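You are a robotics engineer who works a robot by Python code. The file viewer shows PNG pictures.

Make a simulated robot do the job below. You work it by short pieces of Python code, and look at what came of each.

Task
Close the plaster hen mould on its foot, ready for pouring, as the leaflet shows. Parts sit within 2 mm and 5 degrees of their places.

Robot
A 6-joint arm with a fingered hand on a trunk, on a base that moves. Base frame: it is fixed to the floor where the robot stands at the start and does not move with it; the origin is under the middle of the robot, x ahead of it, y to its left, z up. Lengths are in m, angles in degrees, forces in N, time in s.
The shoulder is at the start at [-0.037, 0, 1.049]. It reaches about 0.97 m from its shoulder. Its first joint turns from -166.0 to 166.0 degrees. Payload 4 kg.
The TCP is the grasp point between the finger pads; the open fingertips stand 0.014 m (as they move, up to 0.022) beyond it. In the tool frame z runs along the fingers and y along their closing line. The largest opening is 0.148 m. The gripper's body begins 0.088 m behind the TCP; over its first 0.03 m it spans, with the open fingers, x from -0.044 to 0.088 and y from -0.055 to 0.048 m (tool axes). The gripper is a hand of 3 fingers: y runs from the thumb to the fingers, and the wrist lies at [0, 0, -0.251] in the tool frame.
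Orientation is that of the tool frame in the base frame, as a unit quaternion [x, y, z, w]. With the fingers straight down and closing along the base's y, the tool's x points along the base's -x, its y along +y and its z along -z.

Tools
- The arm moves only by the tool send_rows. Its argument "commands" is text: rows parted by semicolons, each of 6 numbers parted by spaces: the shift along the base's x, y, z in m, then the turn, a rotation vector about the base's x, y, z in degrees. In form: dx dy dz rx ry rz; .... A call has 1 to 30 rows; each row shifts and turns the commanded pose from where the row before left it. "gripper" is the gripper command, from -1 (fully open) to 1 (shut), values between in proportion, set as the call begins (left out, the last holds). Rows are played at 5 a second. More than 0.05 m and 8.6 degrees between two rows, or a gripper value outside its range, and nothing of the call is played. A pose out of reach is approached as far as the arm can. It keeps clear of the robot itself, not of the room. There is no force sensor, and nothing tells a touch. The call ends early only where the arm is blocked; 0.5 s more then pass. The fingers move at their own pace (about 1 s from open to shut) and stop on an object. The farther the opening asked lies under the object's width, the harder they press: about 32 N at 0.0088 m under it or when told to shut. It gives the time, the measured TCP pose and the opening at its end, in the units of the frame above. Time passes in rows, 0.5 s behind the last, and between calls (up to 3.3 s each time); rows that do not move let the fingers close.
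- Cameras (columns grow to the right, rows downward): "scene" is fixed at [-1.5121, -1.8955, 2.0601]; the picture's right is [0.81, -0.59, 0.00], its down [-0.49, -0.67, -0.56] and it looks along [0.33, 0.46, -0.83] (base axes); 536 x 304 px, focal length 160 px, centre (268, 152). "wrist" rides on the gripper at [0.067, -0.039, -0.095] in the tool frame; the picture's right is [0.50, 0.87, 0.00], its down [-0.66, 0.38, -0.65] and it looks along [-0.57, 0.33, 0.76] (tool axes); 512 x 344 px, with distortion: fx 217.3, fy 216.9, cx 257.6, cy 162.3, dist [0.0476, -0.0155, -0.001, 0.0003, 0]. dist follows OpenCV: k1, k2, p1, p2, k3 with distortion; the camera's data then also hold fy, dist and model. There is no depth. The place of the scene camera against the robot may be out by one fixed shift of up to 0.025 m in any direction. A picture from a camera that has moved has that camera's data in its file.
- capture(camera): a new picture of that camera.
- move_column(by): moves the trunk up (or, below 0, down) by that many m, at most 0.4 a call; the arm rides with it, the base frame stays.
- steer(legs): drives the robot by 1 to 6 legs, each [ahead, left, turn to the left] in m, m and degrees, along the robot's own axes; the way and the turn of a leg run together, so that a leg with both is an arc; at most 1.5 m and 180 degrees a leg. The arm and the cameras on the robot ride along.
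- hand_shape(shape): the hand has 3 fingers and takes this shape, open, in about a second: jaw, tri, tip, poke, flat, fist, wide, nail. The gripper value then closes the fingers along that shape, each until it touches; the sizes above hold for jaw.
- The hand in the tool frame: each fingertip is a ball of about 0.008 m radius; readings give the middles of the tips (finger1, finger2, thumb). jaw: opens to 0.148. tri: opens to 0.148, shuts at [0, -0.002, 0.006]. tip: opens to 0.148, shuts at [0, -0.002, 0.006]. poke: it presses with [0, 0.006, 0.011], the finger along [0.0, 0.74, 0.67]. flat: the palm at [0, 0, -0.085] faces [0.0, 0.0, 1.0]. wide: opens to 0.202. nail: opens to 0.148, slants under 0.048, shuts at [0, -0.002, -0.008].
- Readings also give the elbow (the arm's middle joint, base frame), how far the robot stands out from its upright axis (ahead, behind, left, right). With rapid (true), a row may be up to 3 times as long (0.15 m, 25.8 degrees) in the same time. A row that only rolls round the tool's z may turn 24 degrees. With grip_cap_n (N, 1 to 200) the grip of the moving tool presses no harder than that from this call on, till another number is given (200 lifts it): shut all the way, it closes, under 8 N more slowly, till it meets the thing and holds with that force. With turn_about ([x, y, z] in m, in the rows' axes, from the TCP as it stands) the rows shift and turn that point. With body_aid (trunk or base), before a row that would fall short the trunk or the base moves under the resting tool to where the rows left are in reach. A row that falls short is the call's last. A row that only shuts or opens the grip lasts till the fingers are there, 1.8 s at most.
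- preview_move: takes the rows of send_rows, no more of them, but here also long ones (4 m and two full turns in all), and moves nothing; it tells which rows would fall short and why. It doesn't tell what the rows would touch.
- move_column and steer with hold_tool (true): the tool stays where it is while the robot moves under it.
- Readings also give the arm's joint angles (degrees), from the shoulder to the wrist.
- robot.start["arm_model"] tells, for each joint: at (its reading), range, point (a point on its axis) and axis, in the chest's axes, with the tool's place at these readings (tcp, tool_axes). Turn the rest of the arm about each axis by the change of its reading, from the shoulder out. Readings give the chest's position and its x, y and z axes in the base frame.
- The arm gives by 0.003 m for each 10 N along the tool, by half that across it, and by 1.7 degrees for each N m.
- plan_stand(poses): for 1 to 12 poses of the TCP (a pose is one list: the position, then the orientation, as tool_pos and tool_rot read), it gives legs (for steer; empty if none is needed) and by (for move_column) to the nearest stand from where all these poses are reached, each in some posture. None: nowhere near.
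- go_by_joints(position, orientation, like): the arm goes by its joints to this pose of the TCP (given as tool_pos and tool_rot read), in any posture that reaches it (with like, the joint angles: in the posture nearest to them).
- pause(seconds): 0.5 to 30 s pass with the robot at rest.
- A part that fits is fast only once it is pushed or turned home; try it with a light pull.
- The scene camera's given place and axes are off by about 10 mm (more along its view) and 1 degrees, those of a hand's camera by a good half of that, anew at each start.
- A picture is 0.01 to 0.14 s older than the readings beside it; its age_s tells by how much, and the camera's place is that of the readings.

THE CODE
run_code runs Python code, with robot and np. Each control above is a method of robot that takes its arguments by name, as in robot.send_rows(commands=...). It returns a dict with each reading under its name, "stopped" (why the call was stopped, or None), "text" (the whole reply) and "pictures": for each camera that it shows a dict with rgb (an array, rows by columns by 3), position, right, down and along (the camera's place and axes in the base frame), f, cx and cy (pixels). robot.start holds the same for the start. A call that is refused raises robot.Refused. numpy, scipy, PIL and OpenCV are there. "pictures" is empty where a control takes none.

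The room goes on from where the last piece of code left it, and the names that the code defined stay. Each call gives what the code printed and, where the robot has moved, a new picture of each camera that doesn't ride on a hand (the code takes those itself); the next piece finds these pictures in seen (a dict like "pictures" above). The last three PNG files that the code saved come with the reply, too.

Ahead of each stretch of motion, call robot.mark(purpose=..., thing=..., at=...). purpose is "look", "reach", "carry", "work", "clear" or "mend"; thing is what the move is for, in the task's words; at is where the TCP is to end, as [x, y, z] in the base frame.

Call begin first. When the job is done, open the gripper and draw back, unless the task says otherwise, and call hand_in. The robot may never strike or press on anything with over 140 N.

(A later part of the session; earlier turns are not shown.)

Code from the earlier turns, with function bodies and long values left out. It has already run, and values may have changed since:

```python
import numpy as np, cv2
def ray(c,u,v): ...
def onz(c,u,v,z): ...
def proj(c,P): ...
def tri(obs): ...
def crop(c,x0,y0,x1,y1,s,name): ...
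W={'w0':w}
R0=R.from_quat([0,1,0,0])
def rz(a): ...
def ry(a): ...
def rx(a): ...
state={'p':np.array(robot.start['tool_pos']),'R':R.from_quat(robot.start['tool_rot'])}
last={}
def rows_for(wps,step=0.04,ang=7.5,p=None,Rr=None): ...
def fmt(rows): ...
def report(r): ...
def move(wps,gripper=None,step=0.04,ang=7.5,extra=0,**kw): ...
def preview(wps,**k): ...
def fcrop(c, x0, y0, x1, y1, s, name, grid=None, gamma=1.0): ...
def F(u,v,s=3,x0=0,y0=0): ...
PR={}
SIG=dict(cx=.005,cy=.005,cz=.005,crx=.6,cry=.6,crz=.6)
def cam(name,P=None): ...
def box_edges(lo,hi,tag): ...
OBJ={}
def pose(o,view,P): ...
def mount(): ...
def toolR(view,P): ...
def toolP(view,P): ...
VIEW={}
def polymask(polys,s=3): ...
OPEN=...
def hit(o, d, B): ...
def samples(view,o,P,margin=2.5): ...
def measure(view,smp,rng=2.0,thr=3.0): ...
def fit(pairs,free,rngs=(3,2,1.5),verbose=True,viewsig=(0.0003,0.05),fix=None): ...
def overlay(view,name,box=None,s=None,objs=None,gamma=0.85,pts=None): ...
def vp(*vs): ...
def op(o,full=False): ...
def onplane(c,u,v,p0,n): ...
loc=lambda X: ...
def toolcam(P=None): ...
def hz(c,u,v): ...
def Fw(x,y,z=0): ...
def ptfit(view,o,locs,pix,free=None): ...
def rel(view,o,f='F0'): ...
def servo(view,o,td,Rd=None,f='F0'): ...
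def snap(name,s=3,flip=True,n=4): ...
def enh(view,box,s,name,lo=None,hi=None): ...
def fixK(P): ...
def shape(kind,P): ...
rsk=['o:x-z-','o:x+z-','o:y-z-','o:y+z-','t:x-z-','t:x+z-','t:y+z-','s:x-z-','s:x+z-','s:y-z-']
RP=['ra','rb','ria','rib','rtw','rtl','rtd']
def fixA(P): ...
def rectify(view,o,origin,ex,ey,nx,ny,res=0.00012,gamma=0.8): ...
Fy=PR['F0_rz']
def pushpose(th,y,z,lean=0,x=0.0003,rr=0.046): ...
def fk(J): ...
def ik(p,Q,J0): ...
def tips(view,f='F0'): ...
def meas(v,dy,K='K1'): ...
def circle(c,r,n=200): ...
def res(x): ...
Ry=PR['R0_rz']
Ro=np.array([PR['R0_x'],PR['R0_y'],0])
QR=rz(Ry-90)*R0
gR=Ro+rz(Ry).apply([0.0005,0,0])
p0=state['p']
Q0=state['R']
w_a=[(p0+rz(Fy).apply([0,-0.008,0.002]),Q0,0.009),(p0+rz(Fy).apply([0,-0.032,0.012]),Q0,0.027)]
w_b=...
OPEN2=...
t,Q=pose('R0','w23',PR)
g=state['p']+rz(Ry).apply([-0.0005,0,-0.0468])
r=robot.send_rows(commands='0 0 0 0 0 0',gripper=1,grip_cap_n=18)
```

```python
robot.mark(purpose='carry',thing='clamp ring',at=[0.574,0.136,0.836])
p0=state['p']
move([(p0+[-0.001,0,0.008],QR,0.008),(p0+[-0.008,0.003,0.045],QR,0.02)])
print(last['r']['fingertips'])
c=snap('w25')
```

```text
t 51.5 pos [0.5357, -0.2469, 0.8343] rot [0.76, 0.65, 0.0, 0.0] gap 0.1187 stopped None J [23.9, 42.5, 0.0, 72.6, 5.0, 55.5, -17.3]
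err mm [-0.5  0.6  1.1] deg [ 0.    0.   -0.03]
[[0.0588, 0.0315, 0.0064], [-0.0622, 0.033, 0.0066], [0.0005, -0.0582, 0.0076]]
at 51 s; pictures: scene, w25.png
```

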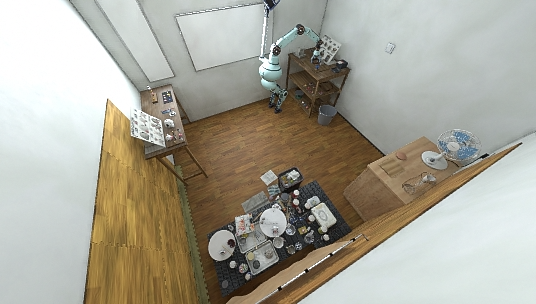

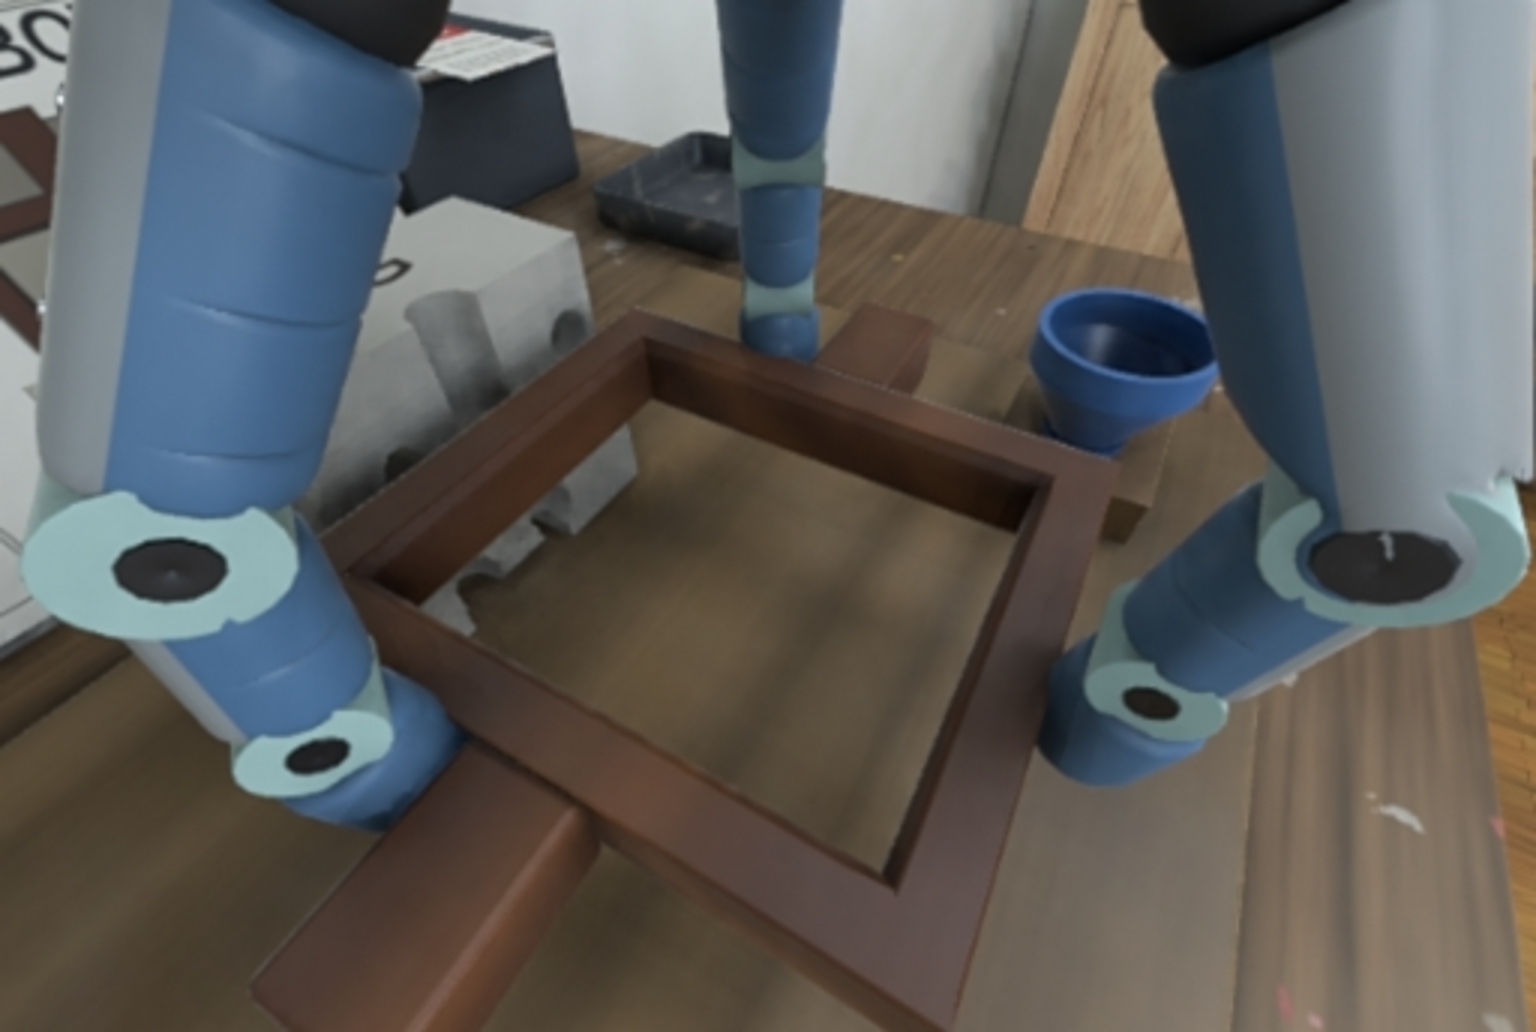

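```python
OBJ['R6']=('ring','tool')
PR.update(ra=.0629,rb=.0549,rtd=0.001,rtw=.0102,rh=.020)
t,Q=pose('R0','w24',PR);T=toolR('w24',PR)*R0.inv()
PR.update(zip(op('R6',True),np.r_[T.inv().apply(t-toolP('w24',PR)),(T.inv()*Q).as_euler('xyz',degrees=True)]))
ra,rb,ia,ib,rh=[PR[k] for k in('ra','rb','ria','rib','rh')]
ptfit('w25','R6',[(ra,-rb,rh),(-ra,-rb,rh),(ia,-ib,rh),(-ia,-ib,rh),(-ia,ib,rh),(ia,ib,rh)],[F(636,307),F(1119,461),F(643,336),F(1054,476),F(899,893),F(347,571)])
MR=polymask([[(55,0),(450,0),(420,130),(305,510),(385,660),(450,700),(470,740),(385,832),(290,815),(232,770),(130,640),(20,575)],[(715,0),(843,0),(820,355),(780,365),(740,340)],[(1140,0),(1536,0),(1530,580),(1400,630),(1230,700),(1200,760),(1110,788),(1040,740),(1045,670),(1120,585),(1260,470),(1200,340),(1152,90)]])
rsk2=rsk+['i:x+z+']
VIEW['w25']=dict(objs=['R6'],mask=MR,skip={'R6':rsk2})
fit([('w25','R6')],op('R6',True),rngs=(2,1.5,1.5))
VIEW['w25']['skip']={};overlay('w25','a.png',gamma=0.6);VIEW['w25']['skip']={'R6':rsk2}
t,Q=pose('R6','w25',PR);print(t,Q.as_euler('xyz',degrees=True))
print('tips in ring',Q.inv().apply(toolP('w25',PR)+toolR('w25',PR).apply(W['w25']['tips'])-t).round(4))
p1,Q1=servo('w25','R6',[0.0004,0,0.0856+0.014]);print(p1,(Q1*R0.inv()).as_euler('xyz',degrees=True))
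wps=[(np.array([0.532,-0.225,0.875]),QR,0.03),(np.array([0.535,-0.14,0.905]),QR,0.04),(np.array([0.55,0.0,0.918]),Q1,0.04),(p1+[-0.002,-0.025,0.008],Q1,0.035),(p1,Q1,0.014)]
preview(wps)
```

```text
{'R6_x': np.float64(0.0019), 'R6_y': np.float64(0.0109), 'R6_z': np.float64(-0.0184), 'R6_rx': np.float64(-0.174), 'R6_ry': np.float64(-0.4914), 'R6_rz': np.float64(90.478)} res [ 0.4  0.1  0.1 -0.7 -0.   0.2 -1.2  0.   0.3  0.8  0.3 -0.6]
R6_x=0.0009(0.0001) R6_y=0.0107(0.0000) R6_z=-0.0172(0.0001) R6_rx=0.1952(0.0597) R6_ry=0.0607(0.0959) R6_rz=90.5227(0.0461)
('w25', 'R6') n 557 mad 0.25 i:y+z+ 0.6 s:x-y- -0.7 t:x-z+ 0.5 t:y+z+ 0.7
a.png w25 [69, 88, 384, 344] 4
[ 0.54666222 -0.25181359  0.8164815 ] [ 1.18608217e-01  4.42654916e-03 -8.54134808e+00]
tips in ring [[ 0.0213  0.0595  0.0107]
 [ 0.0217 -0.0615  0.0109]
 [-0.0689  0.002   0.0096]]
[0.5655633  0.13735446 0.90343306] [ 5.15005809e-03 -1.18579005e-01 -9.24954533e+01]
every row is in reach
fingertips at the last pose, as now bent (base frame): [[0.6, 0.195, 0.897], [0.597, 0.074, 0.896], [0.509, 0.14, 0.895]]
at 51 s; pictures: scene, a.png
```

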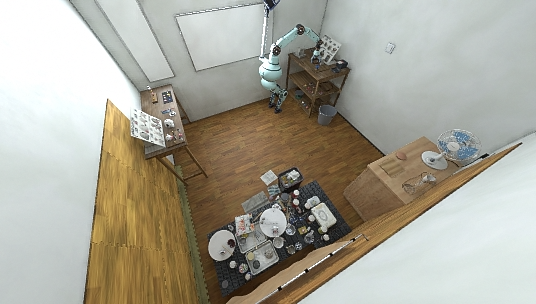

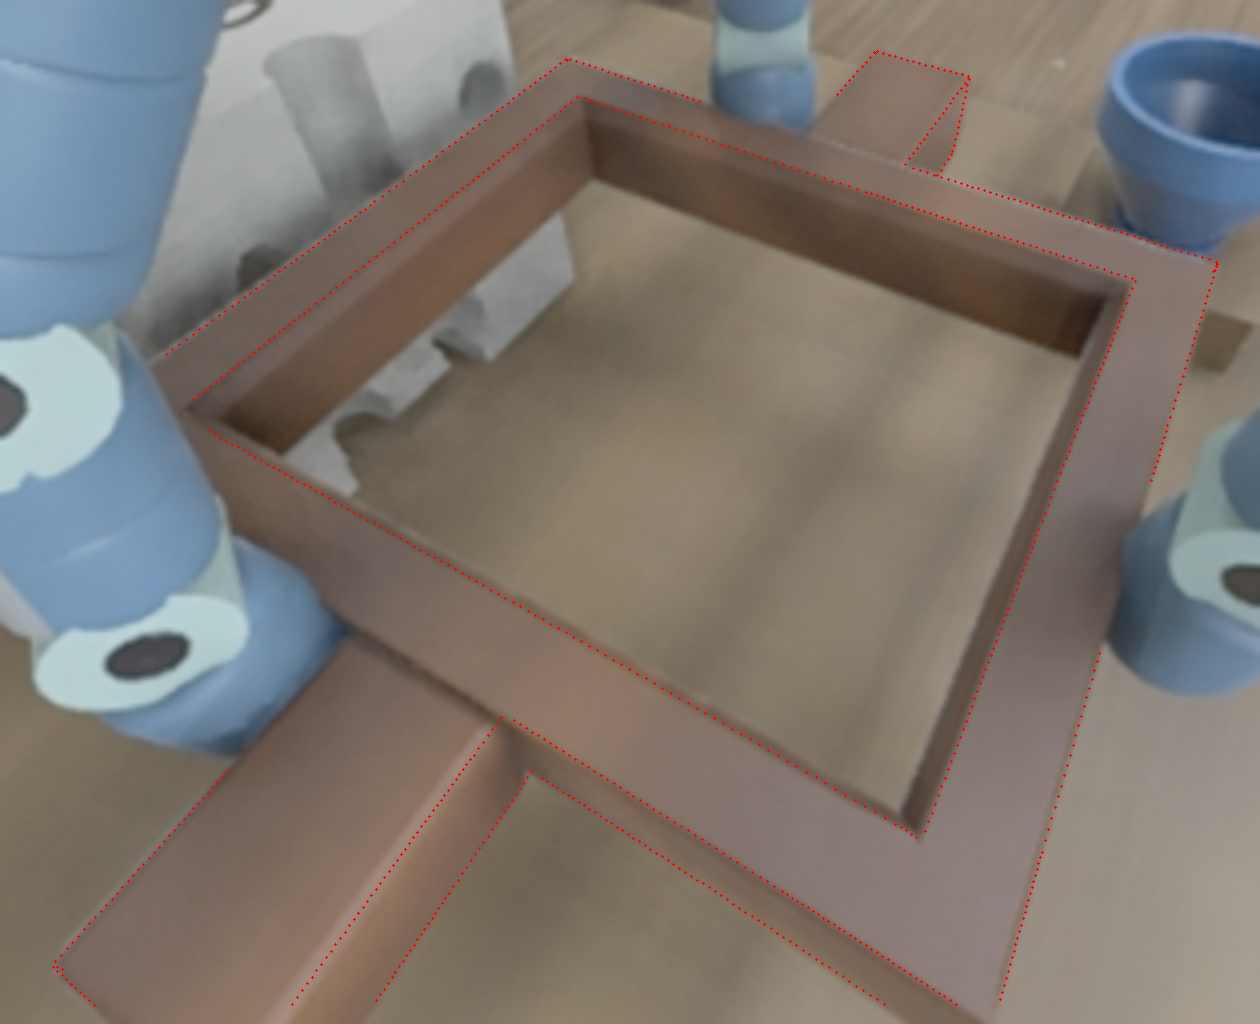

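```python
move(wps,ang=6)
print(last['r']['fingertips'])
c=snap('w26')
```

```text
t 54.9 pos [0.5678, 0.1396, 0.9032] rot [0.723, 0.69, -0.003, 0.0] gap 0.1196 stopped None J [-13.6, 36.4, 0.0, 71.0, -3.0, 62.9, 17.5]
err mm [ 2.2  2.2 -0.2] deg [-0.12  0.25 -0.18]
[[0.0589, 0.0317, 0.0063], [-0.0621, 0.0356, 0.0064], [-0.0008, -0.0568, 0.0071]]
at 55 s; pictures: scene, w26.png
```

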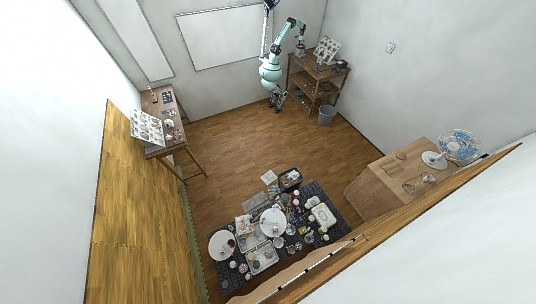

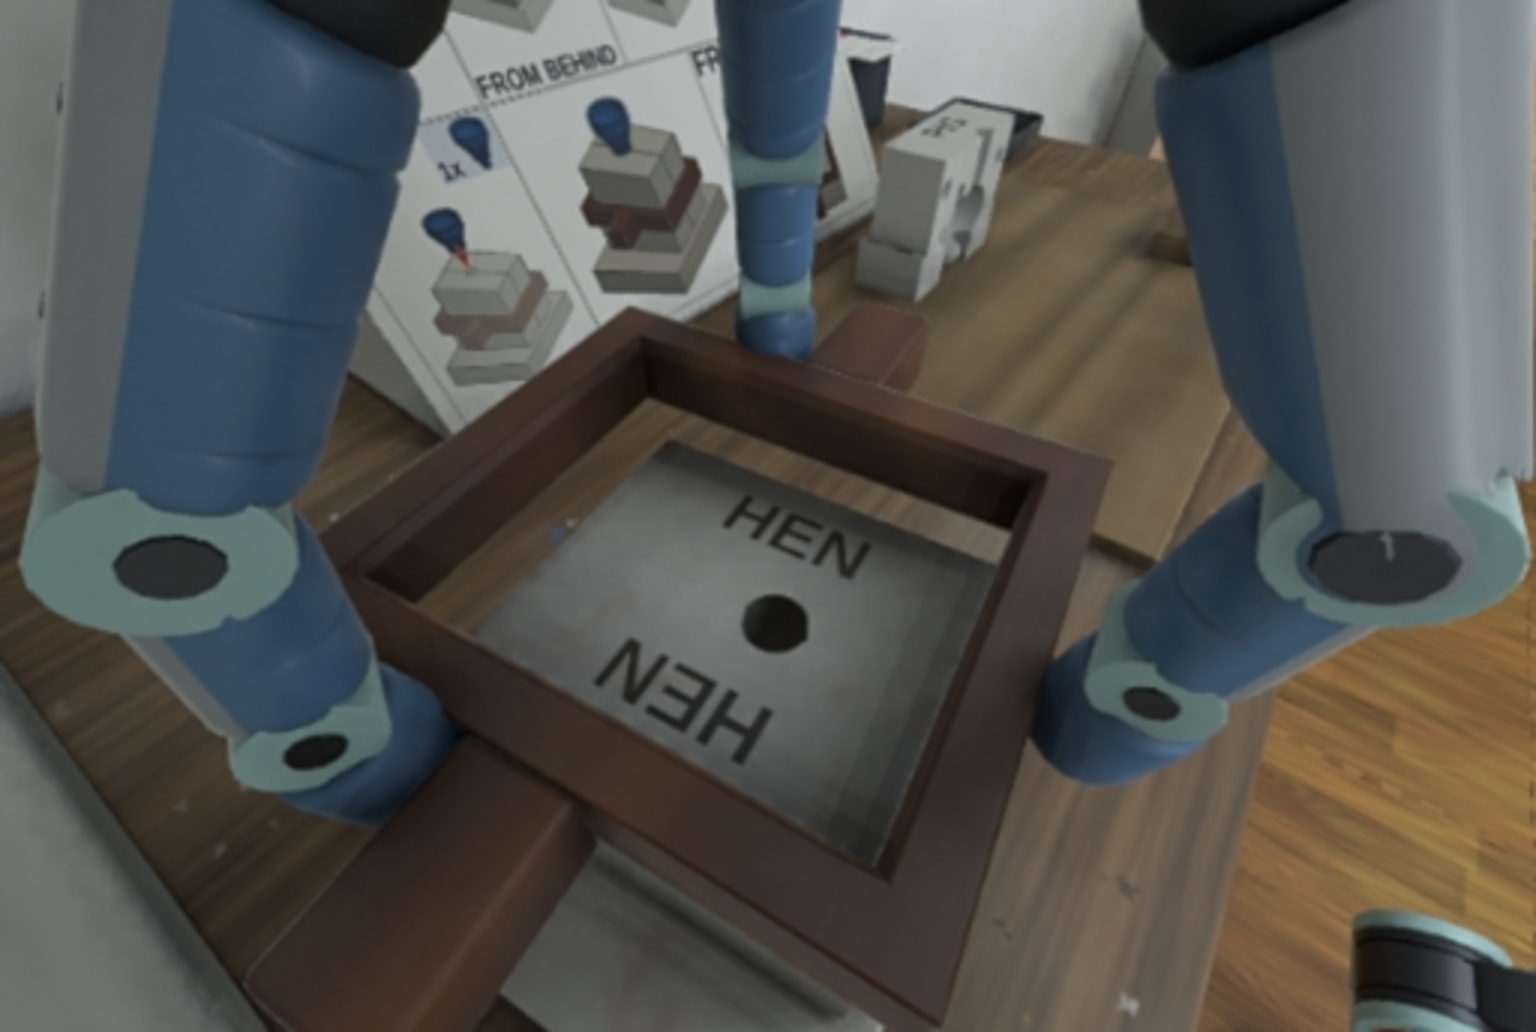

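```python
_shape2=shape
def arc(cx,cy,r,z,a0,a1,n,tag):
    A=np.radians(np.linspace(a0,a1,n+1));Pn=np.c_[cx+r*np.cos(A),cy+r*np.sin(A),np.full(n+1,z)]
    return [(tag,Pn[i],Pn[i+1]) for i in range(n)]
def shape(kind,P):
    B,E=_shape2('K' if kind=='M' else kind,P) if kind!='fun' else (None,None)
    if kind=='K': E=E+arc(P['ox'],0,P['orad'],P['hh'],10,170,6,'hole')
    if kind=='S': E=E+arc(P['ox'],0,P['orad'],P['hh'],190,350,6,'hole')
    if kind=='M':
        a,t,h,e,sh,e2=P['ha'],P['ht'],P['hh'],P['he'],P['hs'],P['he2']
        B=[((-a,-t,sh),(a,t,h)),((-a-e,-t-e2,0),(a+e,t+e2,sh))]
        E=[x for x in box_edges(*map(np.array,B[0]),'u') if 'z-' not in x[0]]+box_edges(*map(np.array,B[1]),'l')+arc(P['ox'],0,P['orad'],h,0,360,14,'hole')
    return B,E
_samples=samples
def samples(view,o,P,margin=2.5):
    out=[s for s in _samples(view,o,P,margin) if s[4] not in('hole','rim','rimi')]
    return out+[s for s in _samples(view,o,P,0.3) if s[4] in('hole','rim','rimi')]
PR.update(ox=-0.008,orad=0.0083)
sv={v:VIEW[v].get('only') for v in('w4','w3','w14')}
fit([('w4','K0'),('w3','K0'),('w14','S1')],['ox','orad'],rngs=(2,1.5),verbose=False)
OBJ['M']=('M',None);PR.update(M_x=PR['F0_x']+0.0004,M_y=PR['F0_y'],M_z=PR['F0_z'],M_rz=Fy)
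def ringmeas(v,onlyM=('u:x+z+','u:y-z+','hole'),onlyF=('f:y+z+','f:x-z+')):
    VIEW[v]=dict(objs=['R6','M','F0'],mask=MR,skip={'R6':rsk2},only={'M':list(onlyM),'F0':list(onlyF)})
    fit([(v,'R6')],op('R6',True),rngs=(3,1.5,1.5))
    rel(v,'R6','M')
    fit([(v,'M'),(v,'F0')],vp(v),rngs=(4,2,1.5),viewsig=(0.001,0.12))
    print({k:round(float(PR[k]),4) for k in vp(v)});rel(v,'R6','M');overlay(v,'a.png',gamma=0.6)
ringmeas('w26')
```

```text
ox=-0.0080(0.0001) orad=0.0082(0.0001)
R6_x=0.0006(0.0001) R6_y=0.0119(0.0000) R6_z=-0.0173(0.0001) R6_rx=0.1343(0.0607) R6_ry=-0.2295(0.0774) R6_rz=90.5971(0.0428)
('w26', 'R6') n 574 mad 0.22 i:x-z+ -0.4 i:y+z+ -0.4 s:x-y- -0.6 t:y+z+ 0.4
R6 in M [ 3.4  2.8 98. ] [-0.14  0.08  0.04]

('w26', 'M') n 156 mad 0.12 hole 0.5
('w26', 'F0') n 7 mad 0.26 
{'w26_x': -0.0004, 'w26_y': 0.0004, 'w26_z': -0.0005, 'w26_rx': -0.0879, 'w26_ry': -0.0285, 'w26_rz': -0.0438}
R6 in M [ 3.   3.  97.7] [-0.23  0.05 -0.01]
a.png w26 [67, 88, 382, 344] 4
at 55 s; pictures: a.png
```

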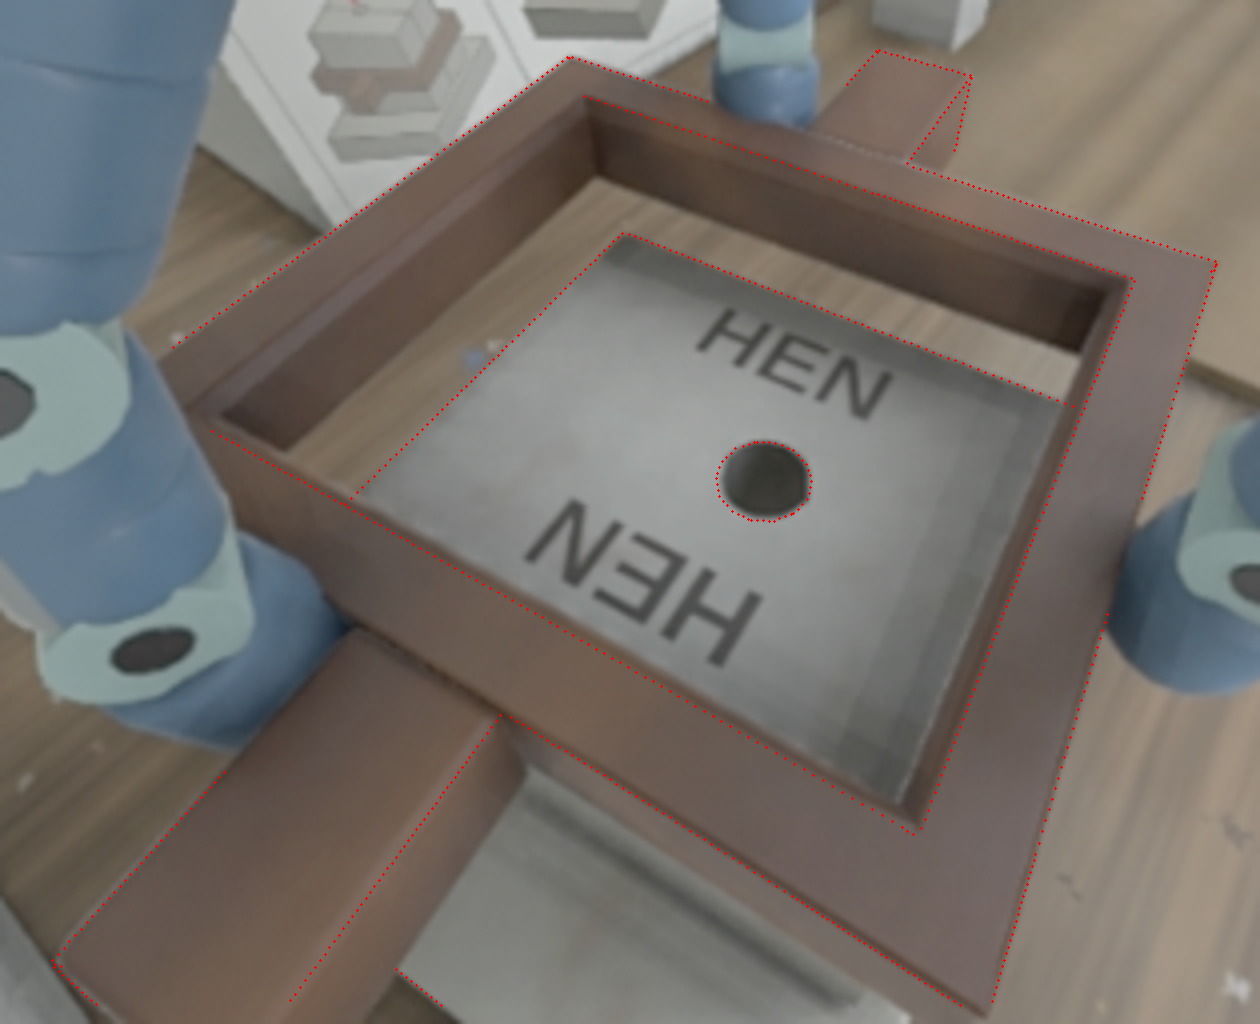

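```python
p1,Q1=servo('w26','R6',[0,0,0.093],f='M');p2,Q2=servo('w26','R6',[0,0,0.0875],f='M')
move([(p1,Q1,0.004),(p2,Q2,0.003)])
c=snap('w27');ringmeas('w27')
```

```text
t 56.0 pos [0.5647, 0.1356, 0.8923] rot [0.723, 0.691, 0.0, -0.001] gap 0.1196 stopped None J [-13.1, 36.1, 0.0, 73.3, -2.5, 60.5, 16.8]
err mm [ 2.2  1.2 -1. ] deg [-0.03  0.13 -0.1 ]
R6_x=0.0005(0.0001) R6_y=0.0119(0.0000) R6_z=-0.0171(0.0001) R6_rx=0.3906(0.0752) R6_ry=-0.1719(0.0829) R6_rz=90.4837(0.0454)
('w27', 'R6') n 545 mad 0.25 i:y+z+ -0.4 s:x+z+ -0.4 s:y-z+ -0.5 t:x+z+ -0.5 t:x-z+ 1.0
R6 in M [ 0.  -2.1 88.9] [ 0.61 -0.23 -0.03]

('w27', 'M') n 167 mad 0.14 
('w27', 'F0') n 3 mad 0.50 f:y+z+ 0.5
{'w27_x': -0.0003, 'w27_y': 0.0014, 'w27_z': -0.0006, 'w27_rx': -0.0047, 'w27_ry': 0.0111, 'w27_rz': -0.0029}
R6 in M [-0.3 -0.8 88.3] [ 0.6  -0.22 -0.04]
a.png w27 [66, 88, 382, 344] 4
at 56 s; pictures: scene, w27.png, a.png
```

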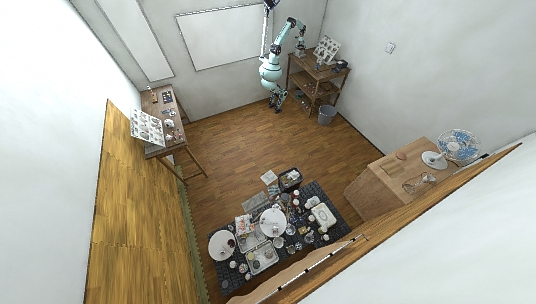

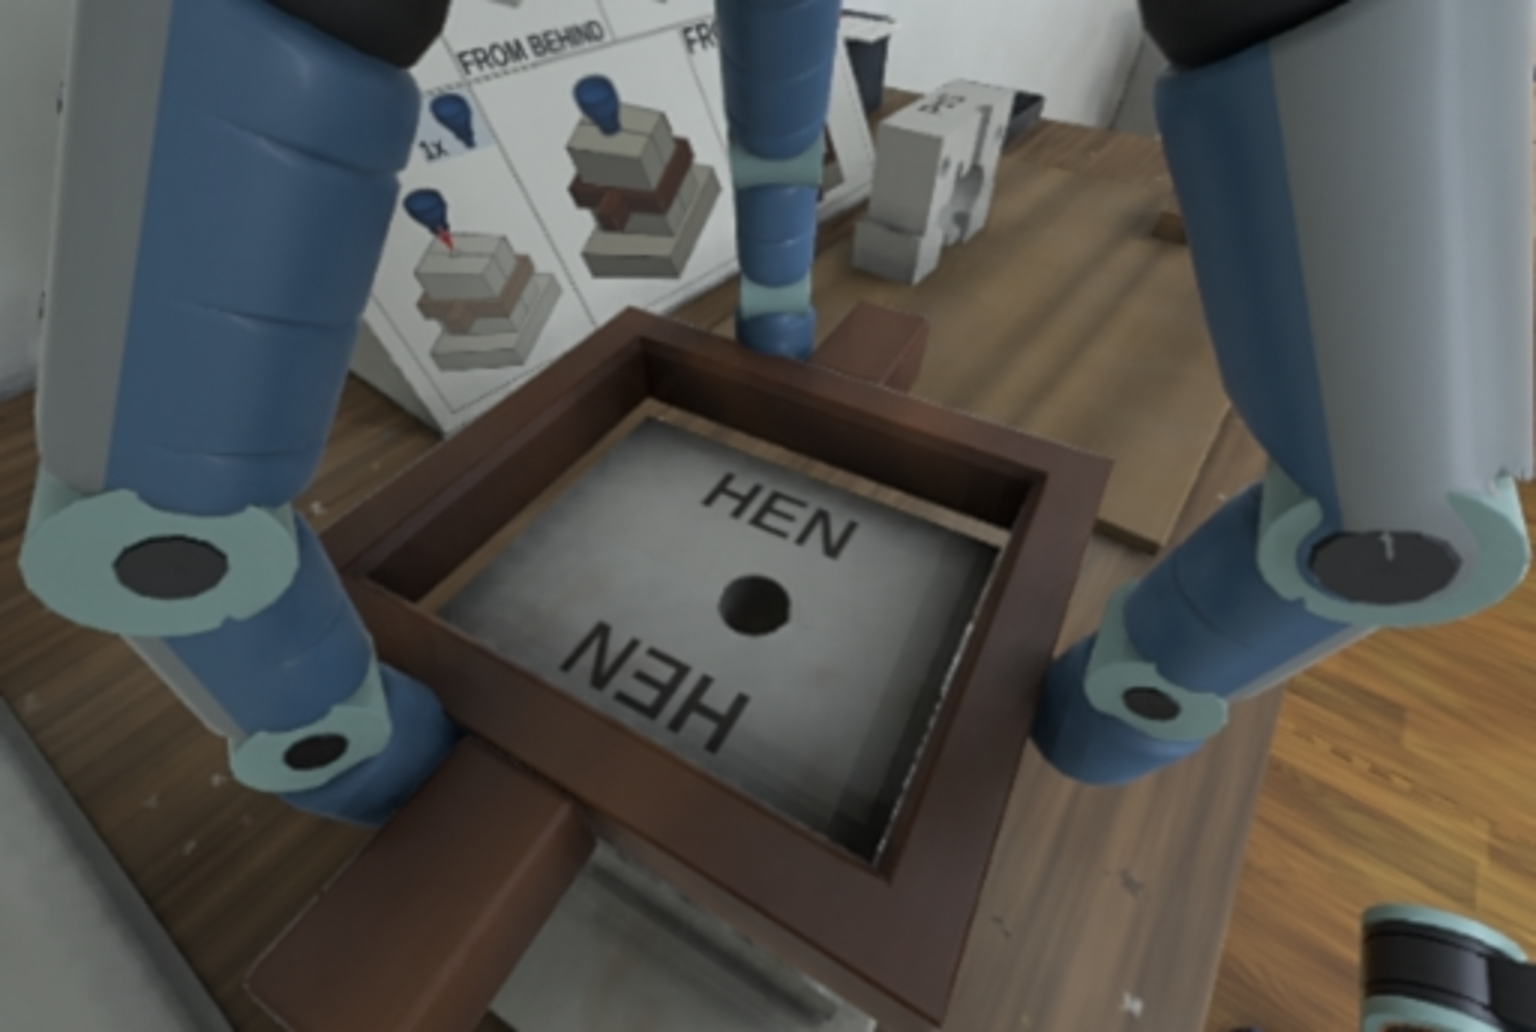

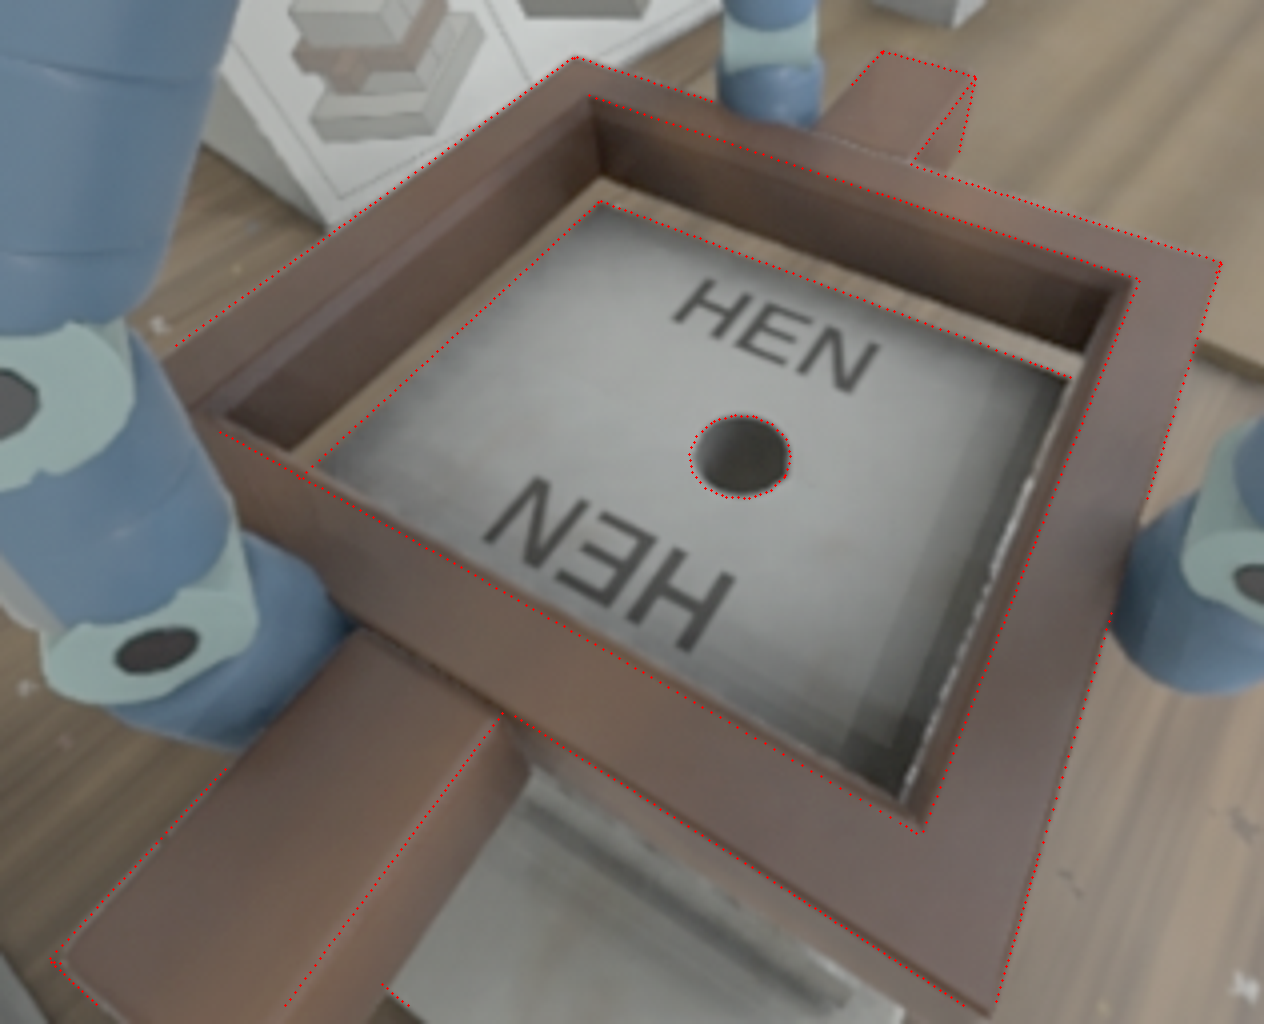

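```python
p0=state['p'];Qc=state['R']
move([(p0+[0.0002,0.0006,-0.002],Qc,0.003),(p0+[0.0002,0.0006,-0.008],Qc,0.002),(p0+[0.0002,0.0006,-0.022],Qc,0.0035)])
print(last['r']['fingertips'])
c=snap('w28');ringmeas('w28',onlyM=('u:x+z+','u:y-z+','hole'))
```

```text
t 58.0 pos [0.5629, 0.1345, 0.8714] rot [0.723, 0.691, 0.0, -0.001] gap 0.1198 stopped None J [-13.1, 37.6, 0.0, 74.4, -2.5, 57.9, 16.9]
err mm [ 0.2 -0.5  0.1] deg [-0.03  0.13 -0.1 ]
[[0.0589, 0.0317, 0.0063], [-0.0621, 0.0356, 0.0064], [-0.0008, -0.0568, 0.0071]]
R6_x=0.0006(0.0001) R6_y=0.0121(0.0000) R6_z=-0.0174(0.0001) R6_rx=0.8395(0.0819) R6_ry=0.2599(0.1017) R6_rz=90.5957(0.0469)
('w28', 'R6') n 492 mad 0.24 i:x-z+ -0.8 i:y-z+ 1.4 s:x+z+ -0.8 s:x-y- -0.4 s:y-z+ -1.1 t:x-z+ 0.9 t:y+z+ 1.2
R6 in M [-1.8 -1.9 66.1] [1.11 0.21 0.02]

('w28', 'M') n 191 mad 0.08 
('w28', 'F0') n 2 mad 0.95 f:y+z+ 1.0
{'w28_x': 0.001, 'w28_y': 0.0017, 'w28_z': -0.0002, 'w28_rx': 0.0631, 'w28_ry': -0.0321, 'w28_rz': -0.0055}
R6 in M [-0.8 -0.  65.8] [1.18 0.18 0.02]
a.png w28 [66, 89, 381, 344] 4
at 58 s; pictures: scene, w28.png, a.png
```

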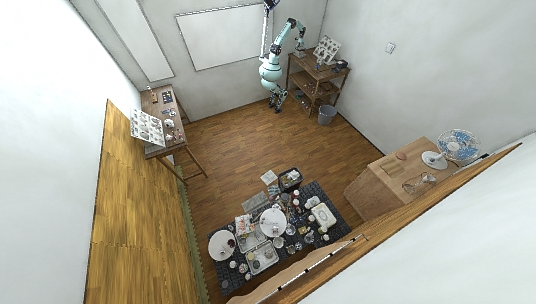

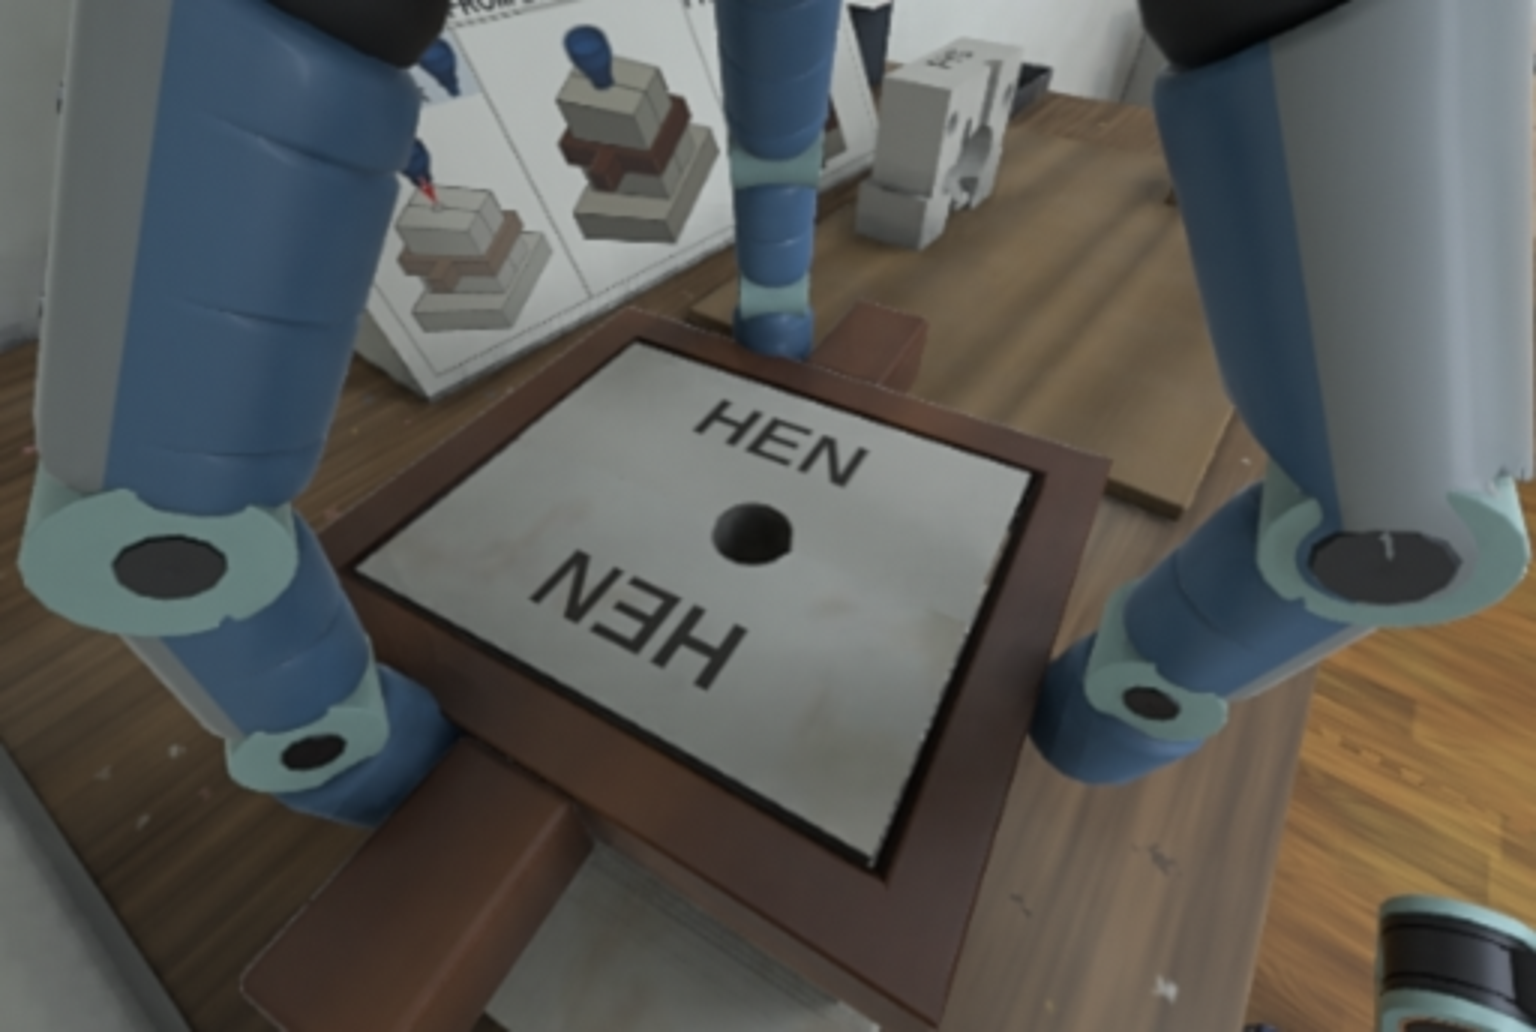

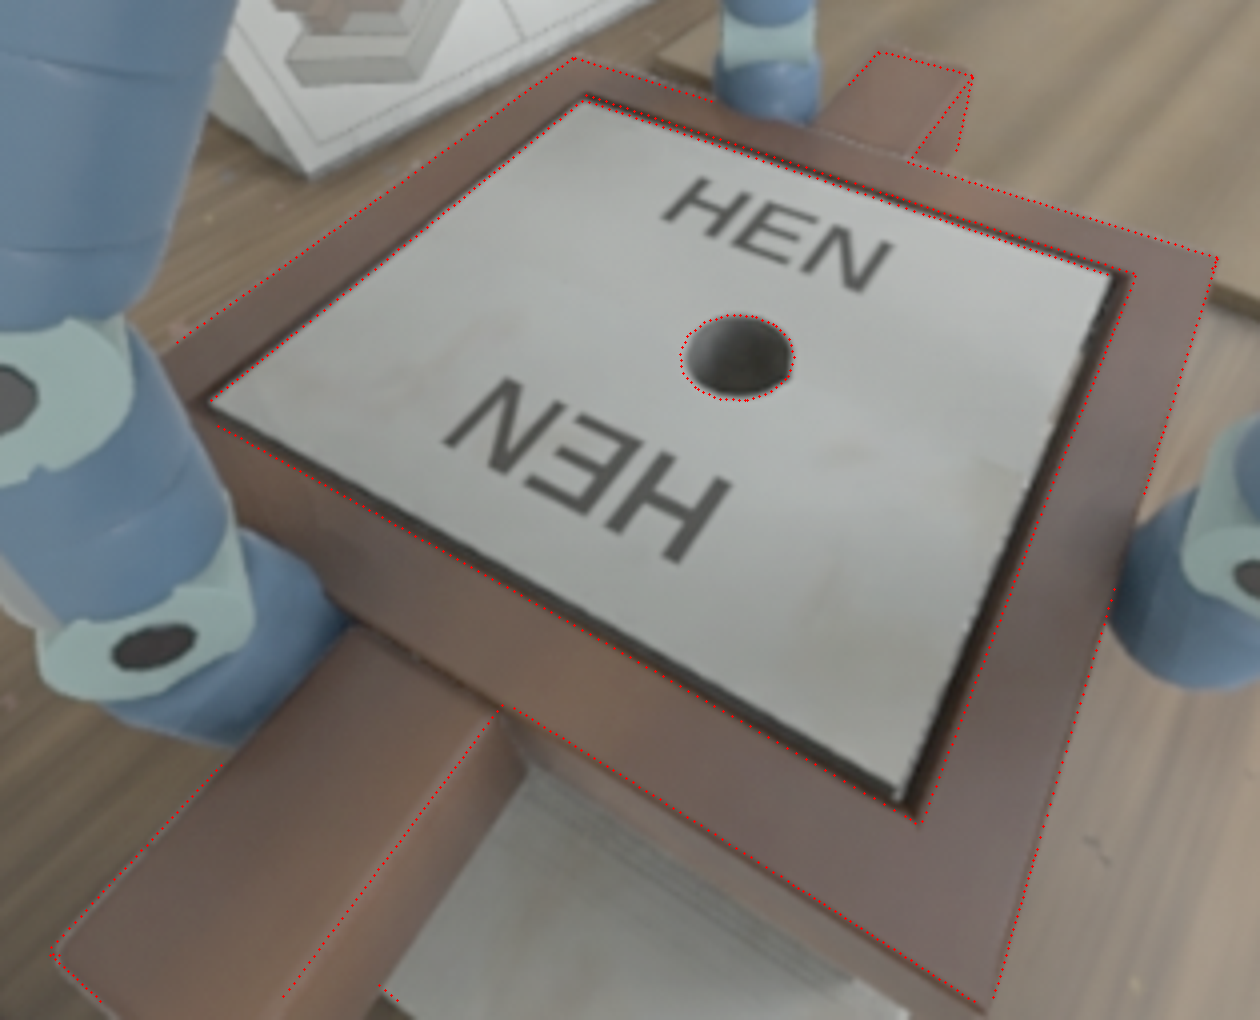

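```python
p0=state['p']
move([(p0+[0.0005,0,-0.028],Qc,0.005),(p0+[0.0005,0,-0.0358],Qc,0.003)])
print(last['r']['fingertips'])
PR.update(R6_rx=0.3,R6_ry=-0.15,R6_z=-0.0172)
c=snap('w29');ringmeas('w29',onlyM=('u:x+z+','u:y-z+','u:x-z+','u:y+z+','hole'))
```

```text
t 60.0 pos [0.5632, 0.1358, 0.8379] rot [0.723, 0.691, 0.0, 0.0] gap 0.12 stopped None J [-13.0, 40.5, 0.0, 75.0, -2.7, 54.4, 17.1]
err mm [0.  0.8 2.4] deg [-0.11  0.05 -0.1 ]
[[0.0589, 0.0317, 0.0063], [-0.0621, 0.0356, 0.0064], [-0.0008, -0.0568, 0.0071]]
R6_x=-0.0000(0.0001) R6_y=0.0116(0.0002) R6_z=-0.0177(0.0004) R6_rx=0.9840(0.2653) R6_ry=2.0541(0.6257) R6_rz=90.5309(0.0623)
('w29', 'R6') n 348 mad 0.17 i:y+z+ -0.4 t:x-z+ -1.1 t:y+z+ -0.7
R6 in M [ 0.6  0.1 31.6] [ 1.15  1.93 -0.05]

('w29', 'M') n 329 mad 0.08 
('w29', 'F0') n 15 mad 0.24 
{'w29_x': -0.0008, 'w29_y': 0.0016, 'w29_z': -0.001, 'w29_rx': -0.3252, 'w29_ry': 0.0006, 'w29_rz': -0.127}
R6 in M [-0.5  0.9 30.9] [ 0.83  1.91 -0.18]
a.png w29 [64, 54, 382, 344] 3
at 60 s; pictures: scene, w29.png, a.png
```

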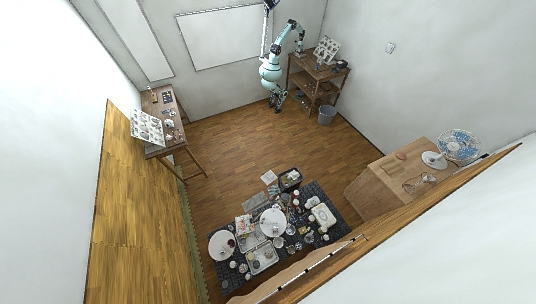

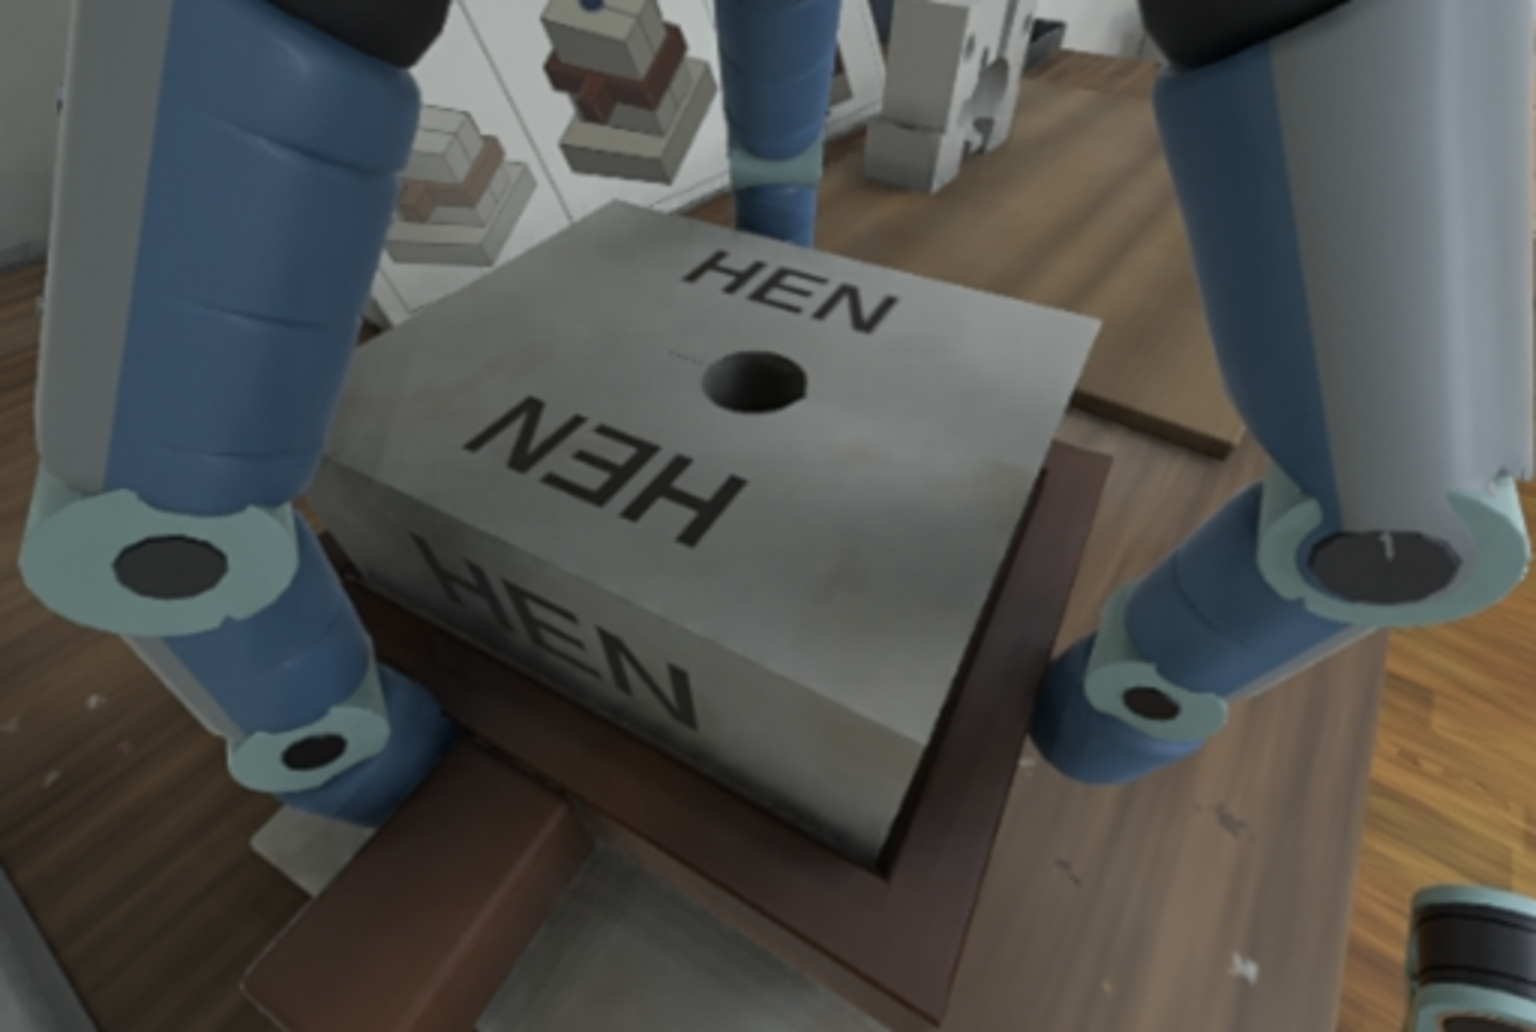

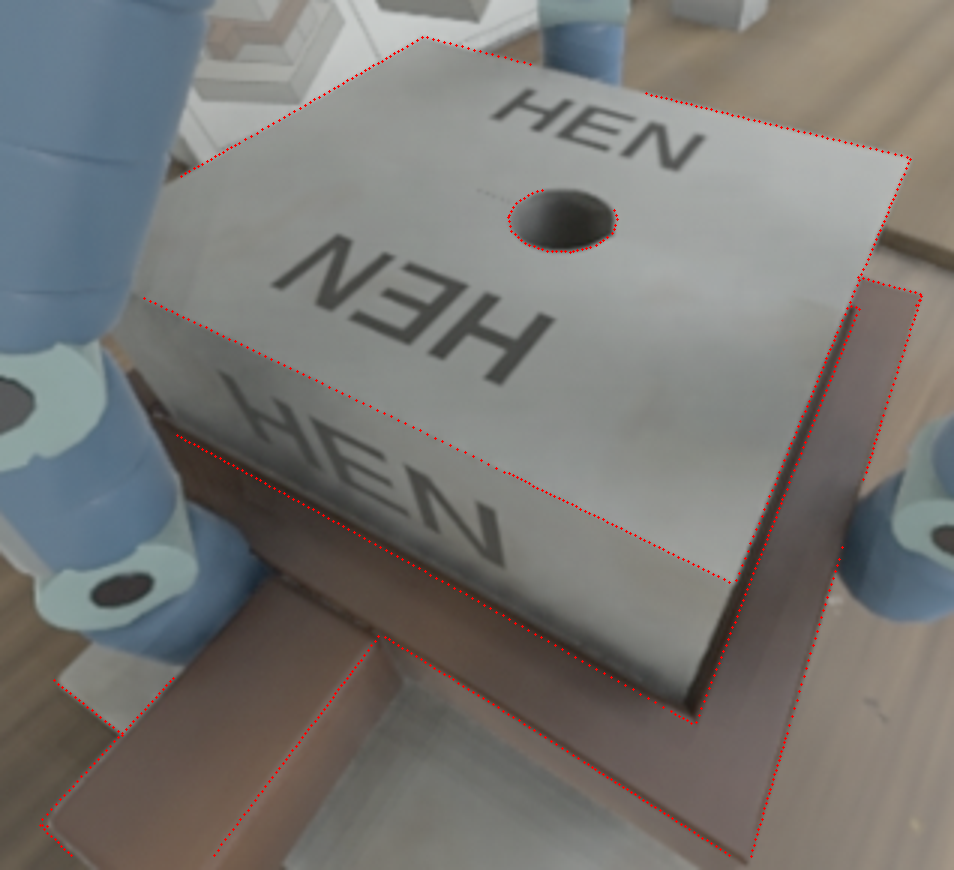

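```python
robot.mark(purpose='work',thing='clamp ring, pressed home on the shoulder',at=(state['p']+[0,0,-0.003]).tolist())
move([(state['p']+[0,0,-0.0035],Qc,0.0013)])
print(last['r']['fingertips'])
PR.update(R6_rx=0.3,R6_ry=-0.15,R6_z=-0.0172,R6_y=0.012,R6_x=0.0005);SIG.update(R6_rx=0.3,R6_ry=0.3)
rel('w29','R6','M')
c=snap('w30');ringmeas('w30',onlyM=('u:x+z+','u:y-z+','u:x-z+','u:y+z+','hole'))
```

```text
t 60.8 pos [0.5635, 0.1349, 0.836] rot [0.723, 0.69, 0.004, 0.003] gap 0.12 stopped None J [-13.1, 40.5, 0.0, 75.3, -2.9, 53.8, 17.3]
err mm [ 0.3 -0.1  4. ] deg [-0.04 -0.51 -0.19]
[[0.0589, 0.0317, 0.0063], [-0.0621, 0.0356, 0.0064], [-0.0008, -0.0568, 0.0071]]
R6 in M [-0.1  0.4 31.4] [ 0.15 -0.29 -0.18]
R6_x=0.0005(0.0001) R6_y=0.0121(0.0001) R6_z=-0.0159(0.0002) R6_rx=0.0763(0.1295) R6_ry=0.0789(0.2655) R6_rz=90.7229(0.0567)
('w30', 'R6') n 347 mad 0.30 i:x-z+ -0.4 i:y+z+ -0.4 t:x+z+ -0.6 t:x-z+ 0.6 t:y+z+ -0.4
R6 in M [ 1.  -0.1 32. ] [ 0.24 -0.43  0.17]

('w30', 'M') n 332 mad 0.08 
('w30', 'F0') n 15 mad 0.27 
{'w30_x': -0.0006, 'w30_y': 0.0015, 'w30_z': -0.0003, 'w30_rx': -0.357, 'w30_ry': 0.0023, 'w30_rz': -0.1619}
R6 in M [ 0.2  0.5 32.1] [-0.12 -0.44  0.01]
a.png w30 [64, 53, 383, 344] 3
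at 61 s; pictures: scene, w30.png, a.png
```

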